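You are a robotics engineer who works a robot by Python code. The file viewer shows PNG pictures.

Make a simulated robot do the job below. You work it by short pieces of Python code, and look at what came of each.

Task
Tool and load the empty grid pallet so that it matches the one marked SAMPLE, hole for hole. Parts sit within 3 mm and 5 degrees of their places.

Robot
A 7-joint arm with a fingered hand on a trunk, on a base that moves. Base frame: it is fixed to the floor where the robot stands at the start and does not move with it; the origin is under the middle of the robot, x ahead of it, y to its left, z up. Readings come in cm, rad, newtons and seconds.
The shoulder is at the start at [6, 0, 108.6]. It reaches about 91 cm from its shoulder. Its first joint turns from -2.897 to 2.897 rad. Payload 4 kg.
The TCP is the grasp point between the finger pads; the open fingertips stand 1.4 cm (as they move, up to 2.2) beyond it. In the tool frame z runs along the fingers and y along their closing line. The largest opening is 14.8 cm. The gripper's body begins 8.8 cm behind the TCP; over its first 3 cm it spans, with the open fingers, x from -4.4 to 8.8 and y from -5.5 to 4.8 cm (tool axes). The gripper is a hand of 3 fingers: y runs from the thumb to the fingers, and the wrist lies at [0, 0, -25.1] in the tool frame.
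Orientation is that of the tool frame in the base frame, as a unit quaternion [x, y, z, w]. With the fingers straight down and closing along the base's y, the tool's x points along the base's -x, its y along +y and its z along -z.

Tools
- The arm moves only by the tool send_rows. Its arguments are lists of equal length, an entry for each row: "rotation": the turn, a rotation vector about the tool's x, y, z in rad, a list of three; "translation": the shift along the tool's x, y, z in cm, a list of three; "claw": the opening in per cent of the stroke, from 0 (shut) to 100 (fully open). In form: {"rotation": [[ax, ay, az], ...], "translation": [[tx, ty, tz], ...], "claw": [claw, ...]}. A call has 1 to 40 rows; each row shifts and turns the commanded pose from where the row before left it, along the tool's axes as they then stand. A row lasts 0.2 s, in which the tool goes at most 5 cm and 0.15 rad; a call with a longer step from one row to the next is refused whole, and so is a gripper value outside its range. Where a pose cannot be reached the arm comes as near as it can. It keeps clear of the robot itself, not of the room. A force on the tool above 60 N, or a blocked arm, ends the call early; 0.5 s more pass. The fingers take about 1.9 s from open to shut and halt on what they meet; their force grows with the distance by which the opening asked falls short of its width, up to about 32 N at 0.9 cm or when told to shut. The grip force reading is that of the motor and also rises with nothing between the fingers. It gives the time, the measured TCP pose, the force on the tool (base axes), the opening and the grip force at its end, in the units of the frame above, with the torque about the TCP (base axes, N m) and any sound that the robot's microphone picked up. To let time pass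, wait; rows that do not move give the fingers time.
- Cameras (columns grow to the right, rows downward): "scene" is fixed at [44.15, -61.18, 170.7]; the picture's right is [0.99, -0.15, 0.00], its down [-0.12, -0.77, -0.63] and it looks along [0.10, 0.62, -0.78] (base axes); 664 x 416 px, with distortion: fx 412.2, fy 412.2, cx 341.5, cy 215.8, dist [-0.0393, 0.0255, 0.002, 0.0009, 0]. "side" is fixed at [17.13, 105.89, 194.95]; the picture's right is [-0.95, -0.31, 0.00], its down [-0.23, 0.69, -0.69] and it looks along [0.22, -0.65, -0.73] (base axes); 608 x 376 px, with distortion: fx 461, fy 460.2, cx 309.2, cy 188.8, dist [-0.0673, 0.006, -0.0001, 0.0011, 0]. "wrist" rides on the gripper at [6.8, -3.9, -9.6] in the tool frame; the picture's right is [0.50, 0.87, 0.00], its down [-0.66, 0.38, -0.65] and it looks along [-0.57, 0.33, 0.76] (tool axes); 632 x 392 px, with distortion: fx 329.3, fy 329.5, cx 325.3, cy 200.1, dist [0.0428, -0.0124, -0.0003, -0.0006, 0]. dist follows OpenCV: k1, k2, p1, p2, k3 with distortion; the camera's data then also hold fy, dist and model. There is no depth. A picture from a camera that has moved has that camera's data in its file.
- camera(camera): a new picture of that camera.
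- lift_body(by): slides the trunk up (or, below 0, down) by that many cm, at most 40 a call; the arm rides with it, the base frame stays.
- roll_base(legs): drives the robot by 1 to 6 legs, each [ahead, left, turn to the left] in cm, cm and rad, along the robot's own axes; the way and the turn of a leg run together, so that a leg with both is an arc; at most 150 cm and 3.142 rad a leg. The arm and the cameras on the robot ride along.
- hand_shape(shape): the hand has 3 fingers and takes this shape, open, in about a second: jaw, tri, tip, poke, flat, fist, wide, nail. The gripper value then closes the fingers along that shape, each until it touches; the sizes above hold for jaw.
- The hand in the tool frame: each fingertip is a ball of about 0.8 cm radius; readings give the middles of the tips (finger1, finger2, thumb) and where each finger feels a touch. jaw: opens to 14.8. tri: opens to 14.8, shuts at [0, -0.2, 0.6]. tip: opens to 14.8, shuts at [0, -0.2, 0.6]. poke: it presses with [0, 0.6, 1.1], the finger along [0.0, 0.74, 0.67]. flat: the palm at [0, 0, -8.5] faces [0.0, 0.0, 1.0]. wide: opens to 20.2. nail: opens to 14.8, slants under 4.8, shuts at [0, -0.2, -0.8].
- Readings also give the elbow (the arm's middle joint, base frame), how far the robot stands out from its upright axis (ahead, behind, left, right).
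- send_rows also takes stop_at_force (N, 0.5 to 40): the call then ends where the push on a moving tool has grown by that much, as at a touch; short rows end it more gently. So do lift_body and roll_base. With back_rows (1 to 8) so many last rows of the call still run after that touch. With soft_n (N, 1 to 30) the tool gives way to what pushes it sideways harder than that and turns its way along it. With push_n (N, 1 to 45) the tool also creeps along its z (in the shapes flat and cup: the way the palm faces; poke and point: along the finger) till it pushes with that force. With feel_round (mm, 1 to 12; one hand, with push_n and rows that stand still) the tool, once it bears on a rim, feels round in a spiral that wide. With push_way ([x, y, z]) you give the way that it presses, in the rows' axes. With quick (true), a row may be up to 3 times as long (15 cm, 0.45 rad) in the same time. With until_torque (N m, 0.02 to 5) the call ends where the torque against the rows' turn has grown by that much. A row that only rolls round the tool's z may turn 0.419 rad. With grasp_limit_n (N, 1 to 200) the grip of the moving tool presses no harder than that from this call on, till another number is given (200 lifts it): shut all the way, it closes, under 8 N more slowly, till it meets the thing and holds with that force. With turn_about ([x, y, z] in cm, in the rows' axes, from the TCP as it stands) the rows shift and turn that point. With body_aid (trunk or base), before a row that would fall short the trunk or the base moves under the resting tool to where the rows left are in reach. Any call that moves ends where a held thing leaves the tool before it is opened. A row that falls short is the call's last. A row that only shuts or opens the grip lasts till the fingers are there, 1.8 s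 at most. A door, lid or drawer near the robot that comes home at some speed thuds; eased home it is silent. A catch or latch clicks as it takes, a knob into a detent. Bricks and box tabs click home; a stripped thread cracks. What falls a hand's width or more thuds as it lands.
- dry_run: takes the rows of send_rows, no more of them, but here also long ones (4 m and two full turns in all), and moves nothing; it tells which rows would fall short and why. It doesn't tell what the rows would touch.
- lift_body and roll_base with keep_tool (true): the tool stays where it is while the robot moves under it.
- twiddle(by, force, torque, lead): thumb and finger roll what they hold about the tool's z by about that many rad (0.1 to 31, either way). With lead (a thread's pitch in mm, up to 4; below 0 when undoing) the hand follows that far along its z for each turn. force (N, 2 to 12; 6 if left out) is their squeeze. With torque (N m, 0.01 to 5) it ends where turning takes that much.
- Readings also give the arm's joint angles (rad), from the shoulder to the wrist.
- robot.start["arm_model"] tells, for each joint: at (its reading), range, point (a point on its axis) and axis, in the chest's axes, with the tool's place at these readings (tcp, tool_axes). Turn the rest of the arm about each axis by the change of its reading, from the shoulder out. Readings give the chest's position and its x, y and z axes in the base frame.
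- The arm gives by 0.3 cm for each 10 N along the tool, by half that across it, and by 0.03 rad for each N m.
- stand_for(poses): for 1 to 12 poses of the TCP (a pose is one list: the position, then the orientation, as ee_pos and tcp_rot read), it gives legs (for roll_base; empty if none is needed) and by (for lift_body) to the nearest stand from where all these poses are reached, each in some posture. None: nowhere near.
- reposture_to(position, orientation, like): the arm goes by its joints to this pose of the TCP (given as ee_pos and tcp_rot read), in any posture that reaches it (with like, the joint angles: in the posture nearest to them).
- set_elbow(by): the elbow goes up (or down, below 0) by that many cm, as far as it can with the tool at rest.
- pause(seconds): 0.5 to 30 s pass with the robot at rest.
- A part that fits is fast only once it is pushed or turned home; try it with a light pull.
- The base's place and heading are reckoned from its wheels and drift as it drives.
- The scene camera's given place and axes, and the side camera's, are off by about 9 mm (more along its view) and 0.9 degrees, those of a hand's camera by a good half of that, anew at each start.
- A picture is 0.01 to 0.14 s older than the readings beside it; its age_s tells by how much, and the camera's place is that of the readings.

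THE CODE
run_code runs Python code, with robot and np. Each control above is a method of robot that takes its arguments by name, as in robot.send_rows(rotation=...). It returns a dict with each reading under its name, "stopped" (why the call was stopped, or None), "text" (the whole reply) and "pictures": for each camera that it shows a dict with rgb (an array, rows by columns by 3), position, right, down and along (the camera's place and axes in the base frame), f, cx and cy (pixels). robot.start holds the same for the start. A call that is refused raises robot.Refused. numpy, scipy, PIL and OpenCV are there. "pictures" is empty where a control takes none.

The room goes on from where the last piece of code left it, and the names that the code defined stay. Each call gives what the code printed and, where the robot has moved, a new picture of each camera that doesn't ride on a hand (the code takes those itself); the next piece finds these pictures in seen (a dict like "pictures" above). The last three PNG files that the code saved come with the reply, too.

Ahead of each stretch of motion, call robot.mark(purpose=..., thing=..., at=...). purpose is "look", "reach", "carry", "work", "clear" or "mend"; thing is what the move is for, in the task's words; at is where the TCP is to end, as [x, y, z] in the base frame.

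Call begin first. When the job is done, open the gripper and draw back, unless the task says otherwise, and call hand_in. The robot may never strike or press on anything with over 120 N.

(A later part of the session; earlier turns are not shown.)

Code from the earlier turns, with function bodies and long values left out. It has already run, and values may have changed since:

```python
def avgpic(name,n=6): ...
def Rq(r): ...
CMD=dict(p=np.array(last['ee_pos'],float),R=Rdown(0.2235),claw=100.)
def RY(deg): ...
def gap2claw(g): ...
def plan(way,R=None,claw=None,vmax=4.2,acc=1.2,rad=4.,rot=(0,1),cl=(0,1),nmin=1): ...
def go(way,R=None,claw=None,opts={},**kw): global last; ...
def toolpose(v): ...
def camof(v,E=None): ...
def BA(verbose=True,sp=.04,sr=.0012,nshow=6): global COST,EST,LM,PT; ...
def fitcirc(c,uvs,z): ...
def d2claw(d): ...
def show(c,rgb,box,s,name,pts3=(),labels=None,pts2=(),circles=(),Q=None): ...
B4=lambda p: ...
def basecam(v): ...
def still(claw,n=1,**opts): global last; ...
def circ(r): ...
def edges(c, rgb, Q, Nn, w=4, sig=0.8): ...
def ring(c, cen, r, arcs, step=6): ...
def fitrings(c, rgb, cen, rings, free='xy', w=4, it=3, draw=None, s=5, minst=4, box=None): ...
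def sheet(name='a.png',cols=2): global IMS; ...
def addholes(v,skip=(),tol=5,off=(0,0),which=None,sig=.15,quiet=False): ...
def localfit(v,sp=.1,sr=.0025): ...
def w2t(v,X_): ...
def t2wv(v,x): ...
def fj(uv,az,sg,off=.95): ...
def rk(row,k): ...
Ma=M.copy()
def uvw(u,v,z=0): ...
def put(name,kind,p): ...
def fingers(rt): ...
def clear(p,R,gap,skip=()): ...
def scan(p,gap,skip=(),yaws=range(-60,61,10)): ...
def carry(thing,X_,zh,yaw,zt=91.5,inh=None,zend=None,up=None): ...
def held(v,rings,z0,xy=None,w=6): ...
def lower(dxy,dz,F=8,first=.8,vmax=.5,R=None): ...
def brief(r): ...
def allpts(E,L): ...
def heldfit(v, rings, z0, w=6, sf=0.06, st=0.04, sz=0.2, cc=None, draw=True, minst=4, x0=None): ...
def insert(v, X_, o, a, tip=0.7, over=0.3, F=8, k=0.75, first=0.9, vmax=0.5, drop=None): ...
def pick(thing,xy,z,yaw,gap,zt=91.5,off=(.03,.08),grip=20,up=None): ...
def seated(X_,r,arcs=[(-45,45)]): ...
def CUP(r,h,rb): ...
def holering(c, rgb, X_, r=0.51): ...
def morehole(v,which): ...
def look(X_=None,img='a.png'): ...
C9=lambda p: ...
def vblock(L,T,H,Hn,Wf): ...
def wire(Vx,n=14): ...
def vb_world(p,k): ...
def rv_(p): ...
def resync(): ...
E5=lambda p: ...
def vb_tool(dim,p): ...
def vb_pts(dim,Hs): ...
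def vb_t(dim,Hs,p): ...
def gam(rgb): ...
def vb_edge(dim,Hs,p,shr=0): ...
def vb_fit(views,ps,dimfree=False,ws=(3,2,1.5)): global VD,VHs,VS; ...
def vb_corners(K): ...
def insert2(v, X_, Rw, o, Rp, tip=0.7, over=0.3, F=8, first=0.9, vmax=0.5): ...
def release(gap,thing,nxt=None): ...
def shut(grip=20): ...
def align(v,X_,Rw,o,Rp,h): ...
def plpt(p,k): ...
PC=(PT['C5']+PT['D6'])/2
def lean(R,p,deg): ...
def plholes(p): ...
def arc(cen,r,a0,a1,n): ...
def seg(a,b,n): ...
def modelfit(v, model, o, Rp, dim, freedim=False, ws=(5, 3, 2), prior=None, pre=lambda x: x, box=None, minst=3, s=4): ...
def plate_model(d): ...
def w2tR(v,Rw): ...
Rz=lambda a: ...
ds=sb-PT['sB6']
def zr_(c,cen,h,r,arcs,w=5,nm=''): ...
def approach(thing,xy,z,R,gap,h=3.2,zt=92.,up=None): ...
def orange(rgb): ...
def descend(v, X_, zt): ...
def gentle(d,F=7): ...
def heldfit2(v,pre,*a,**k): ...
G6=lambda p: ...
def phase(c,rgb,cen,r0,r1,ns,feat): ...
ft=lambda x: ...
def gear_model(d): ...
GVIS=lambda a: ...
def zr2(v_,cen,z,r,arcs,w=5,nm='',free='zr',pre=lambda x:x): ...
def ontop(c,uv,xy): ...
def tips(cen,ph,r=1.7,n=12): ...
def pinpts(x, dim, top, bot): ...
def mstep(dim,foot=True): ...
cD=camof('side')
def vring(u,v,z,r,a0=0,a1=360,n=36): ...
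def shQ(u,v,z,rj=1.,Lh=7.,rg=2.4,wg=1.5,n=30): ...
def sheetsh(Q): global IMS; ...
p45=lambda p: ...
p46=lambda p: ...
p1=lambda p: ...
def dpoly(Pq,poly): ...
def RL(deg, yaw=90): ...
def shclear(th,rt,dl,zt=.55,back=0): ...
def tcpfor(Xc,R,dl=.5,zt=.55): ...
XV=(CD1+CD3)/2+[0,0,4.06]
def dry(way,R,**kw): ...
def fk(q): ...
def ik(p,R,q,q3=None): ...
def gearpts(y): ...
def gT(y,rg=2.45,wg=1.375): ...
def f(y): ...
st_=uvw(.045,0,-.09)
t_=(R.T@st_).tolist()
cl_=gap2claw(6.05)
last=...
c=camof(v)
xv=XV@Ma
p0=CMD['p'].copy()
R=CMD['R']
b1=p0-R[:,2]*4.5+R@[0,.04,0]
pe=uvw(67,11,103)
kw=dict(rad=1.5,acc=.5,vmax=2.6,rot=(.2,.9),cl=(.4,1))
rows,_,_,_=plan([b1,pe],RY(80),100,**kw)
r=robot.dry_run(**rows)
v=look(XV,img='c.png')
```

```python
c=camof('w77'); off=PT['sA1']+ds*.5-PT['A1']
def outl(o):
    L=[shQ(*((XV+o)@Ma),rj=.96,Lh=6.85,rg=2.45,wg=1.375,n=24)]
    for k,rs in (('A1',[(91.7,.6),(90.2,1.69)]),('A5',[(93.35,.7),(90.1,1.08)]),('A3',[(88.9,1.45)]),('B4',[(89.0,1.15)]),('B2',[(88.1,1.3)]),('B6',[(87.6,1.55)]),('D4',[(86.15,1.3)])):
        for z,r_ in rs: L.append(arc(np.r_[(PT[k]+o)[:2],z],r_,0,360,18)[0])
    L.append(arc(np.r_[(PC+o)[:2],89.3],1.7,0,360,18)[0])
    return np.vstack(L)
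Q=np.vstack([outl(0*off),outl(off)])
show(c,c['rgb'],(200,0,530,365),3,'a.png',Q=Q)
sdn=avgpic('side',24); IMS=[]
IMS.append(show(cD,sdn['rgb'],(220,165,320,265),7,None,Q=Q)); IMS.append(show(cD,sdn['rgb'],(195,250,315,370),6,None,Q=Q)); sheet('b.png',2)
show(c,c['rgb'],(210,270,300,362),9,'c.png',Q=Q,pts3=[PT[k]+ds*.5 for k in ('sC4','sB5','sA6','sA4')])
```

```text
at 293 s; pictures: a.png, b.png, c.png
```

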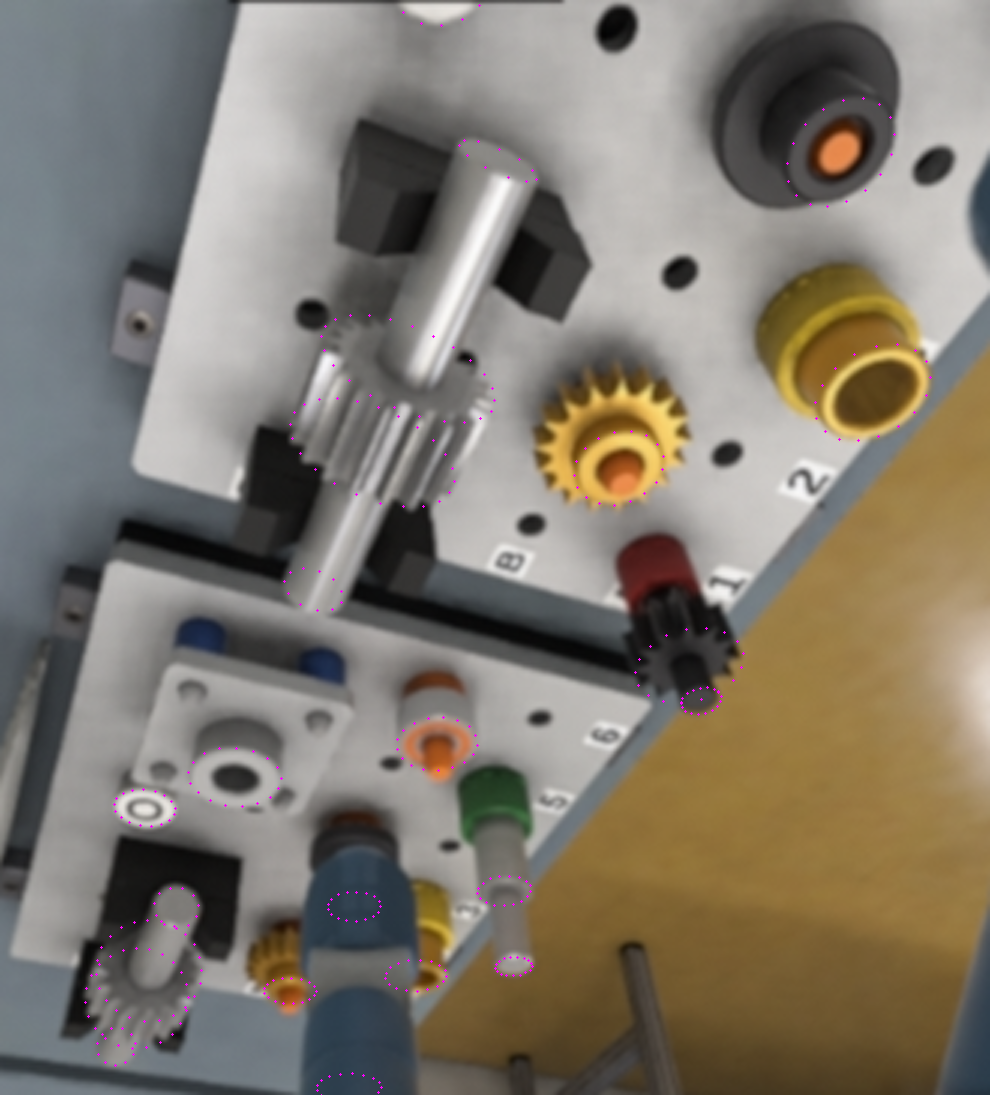

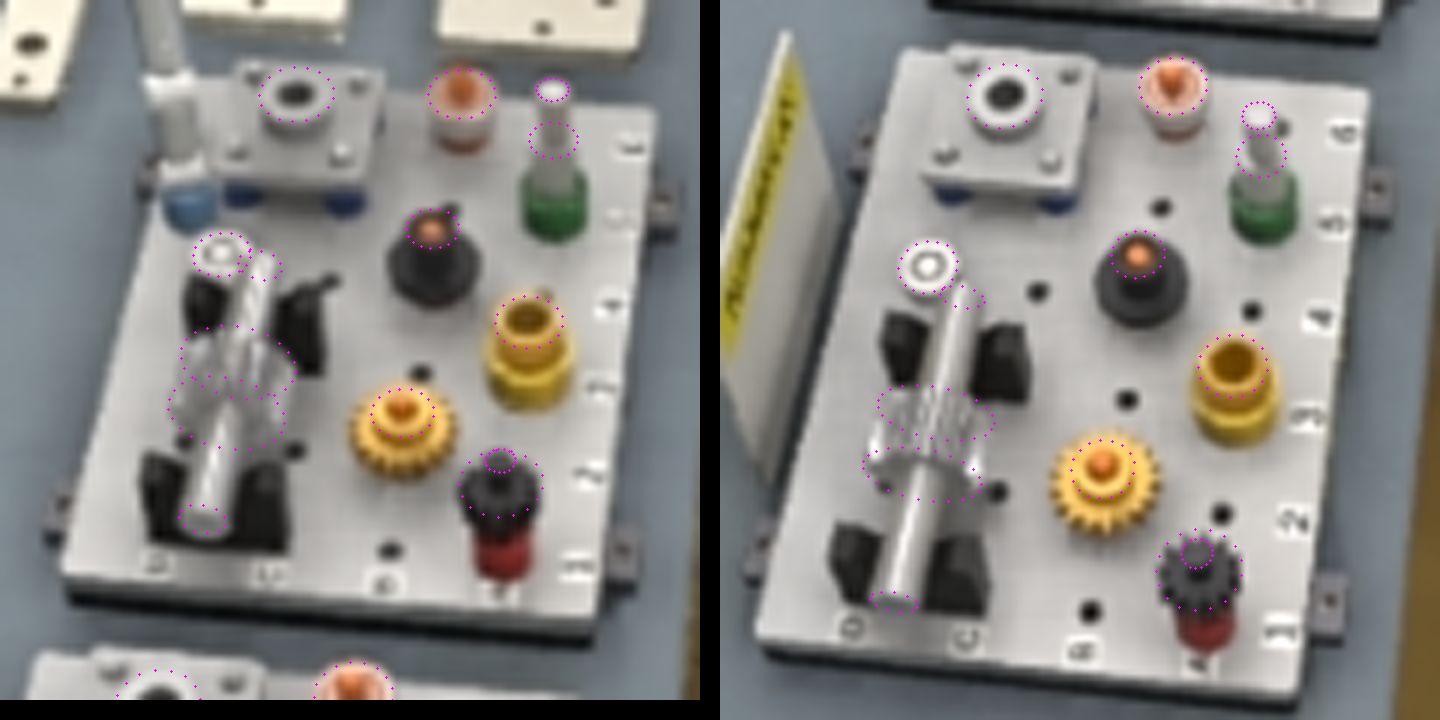

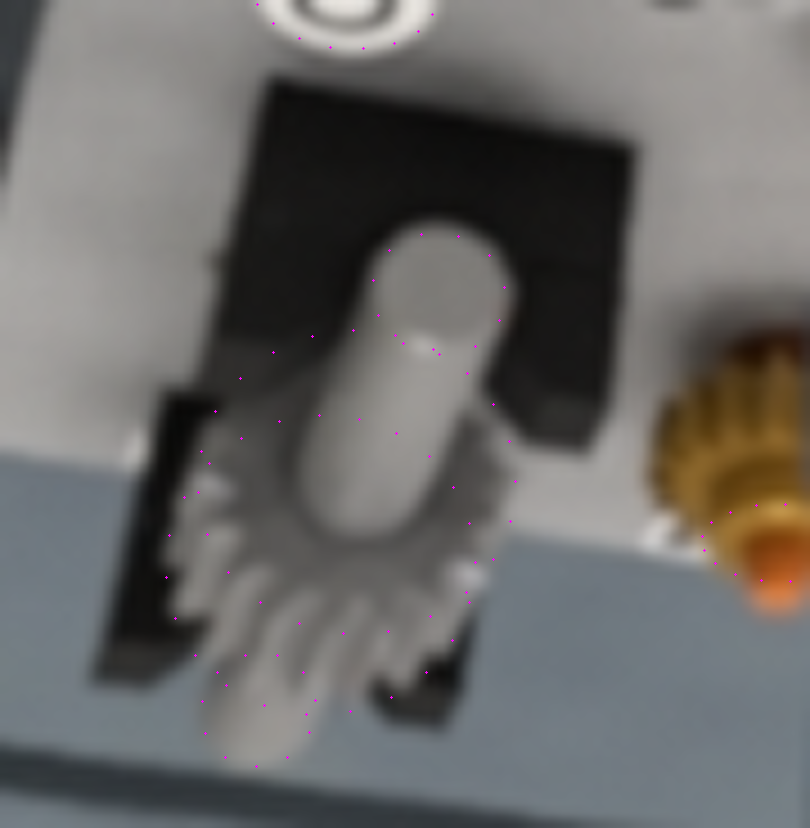

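Request:
hand_in()

```text
Handed in.
```

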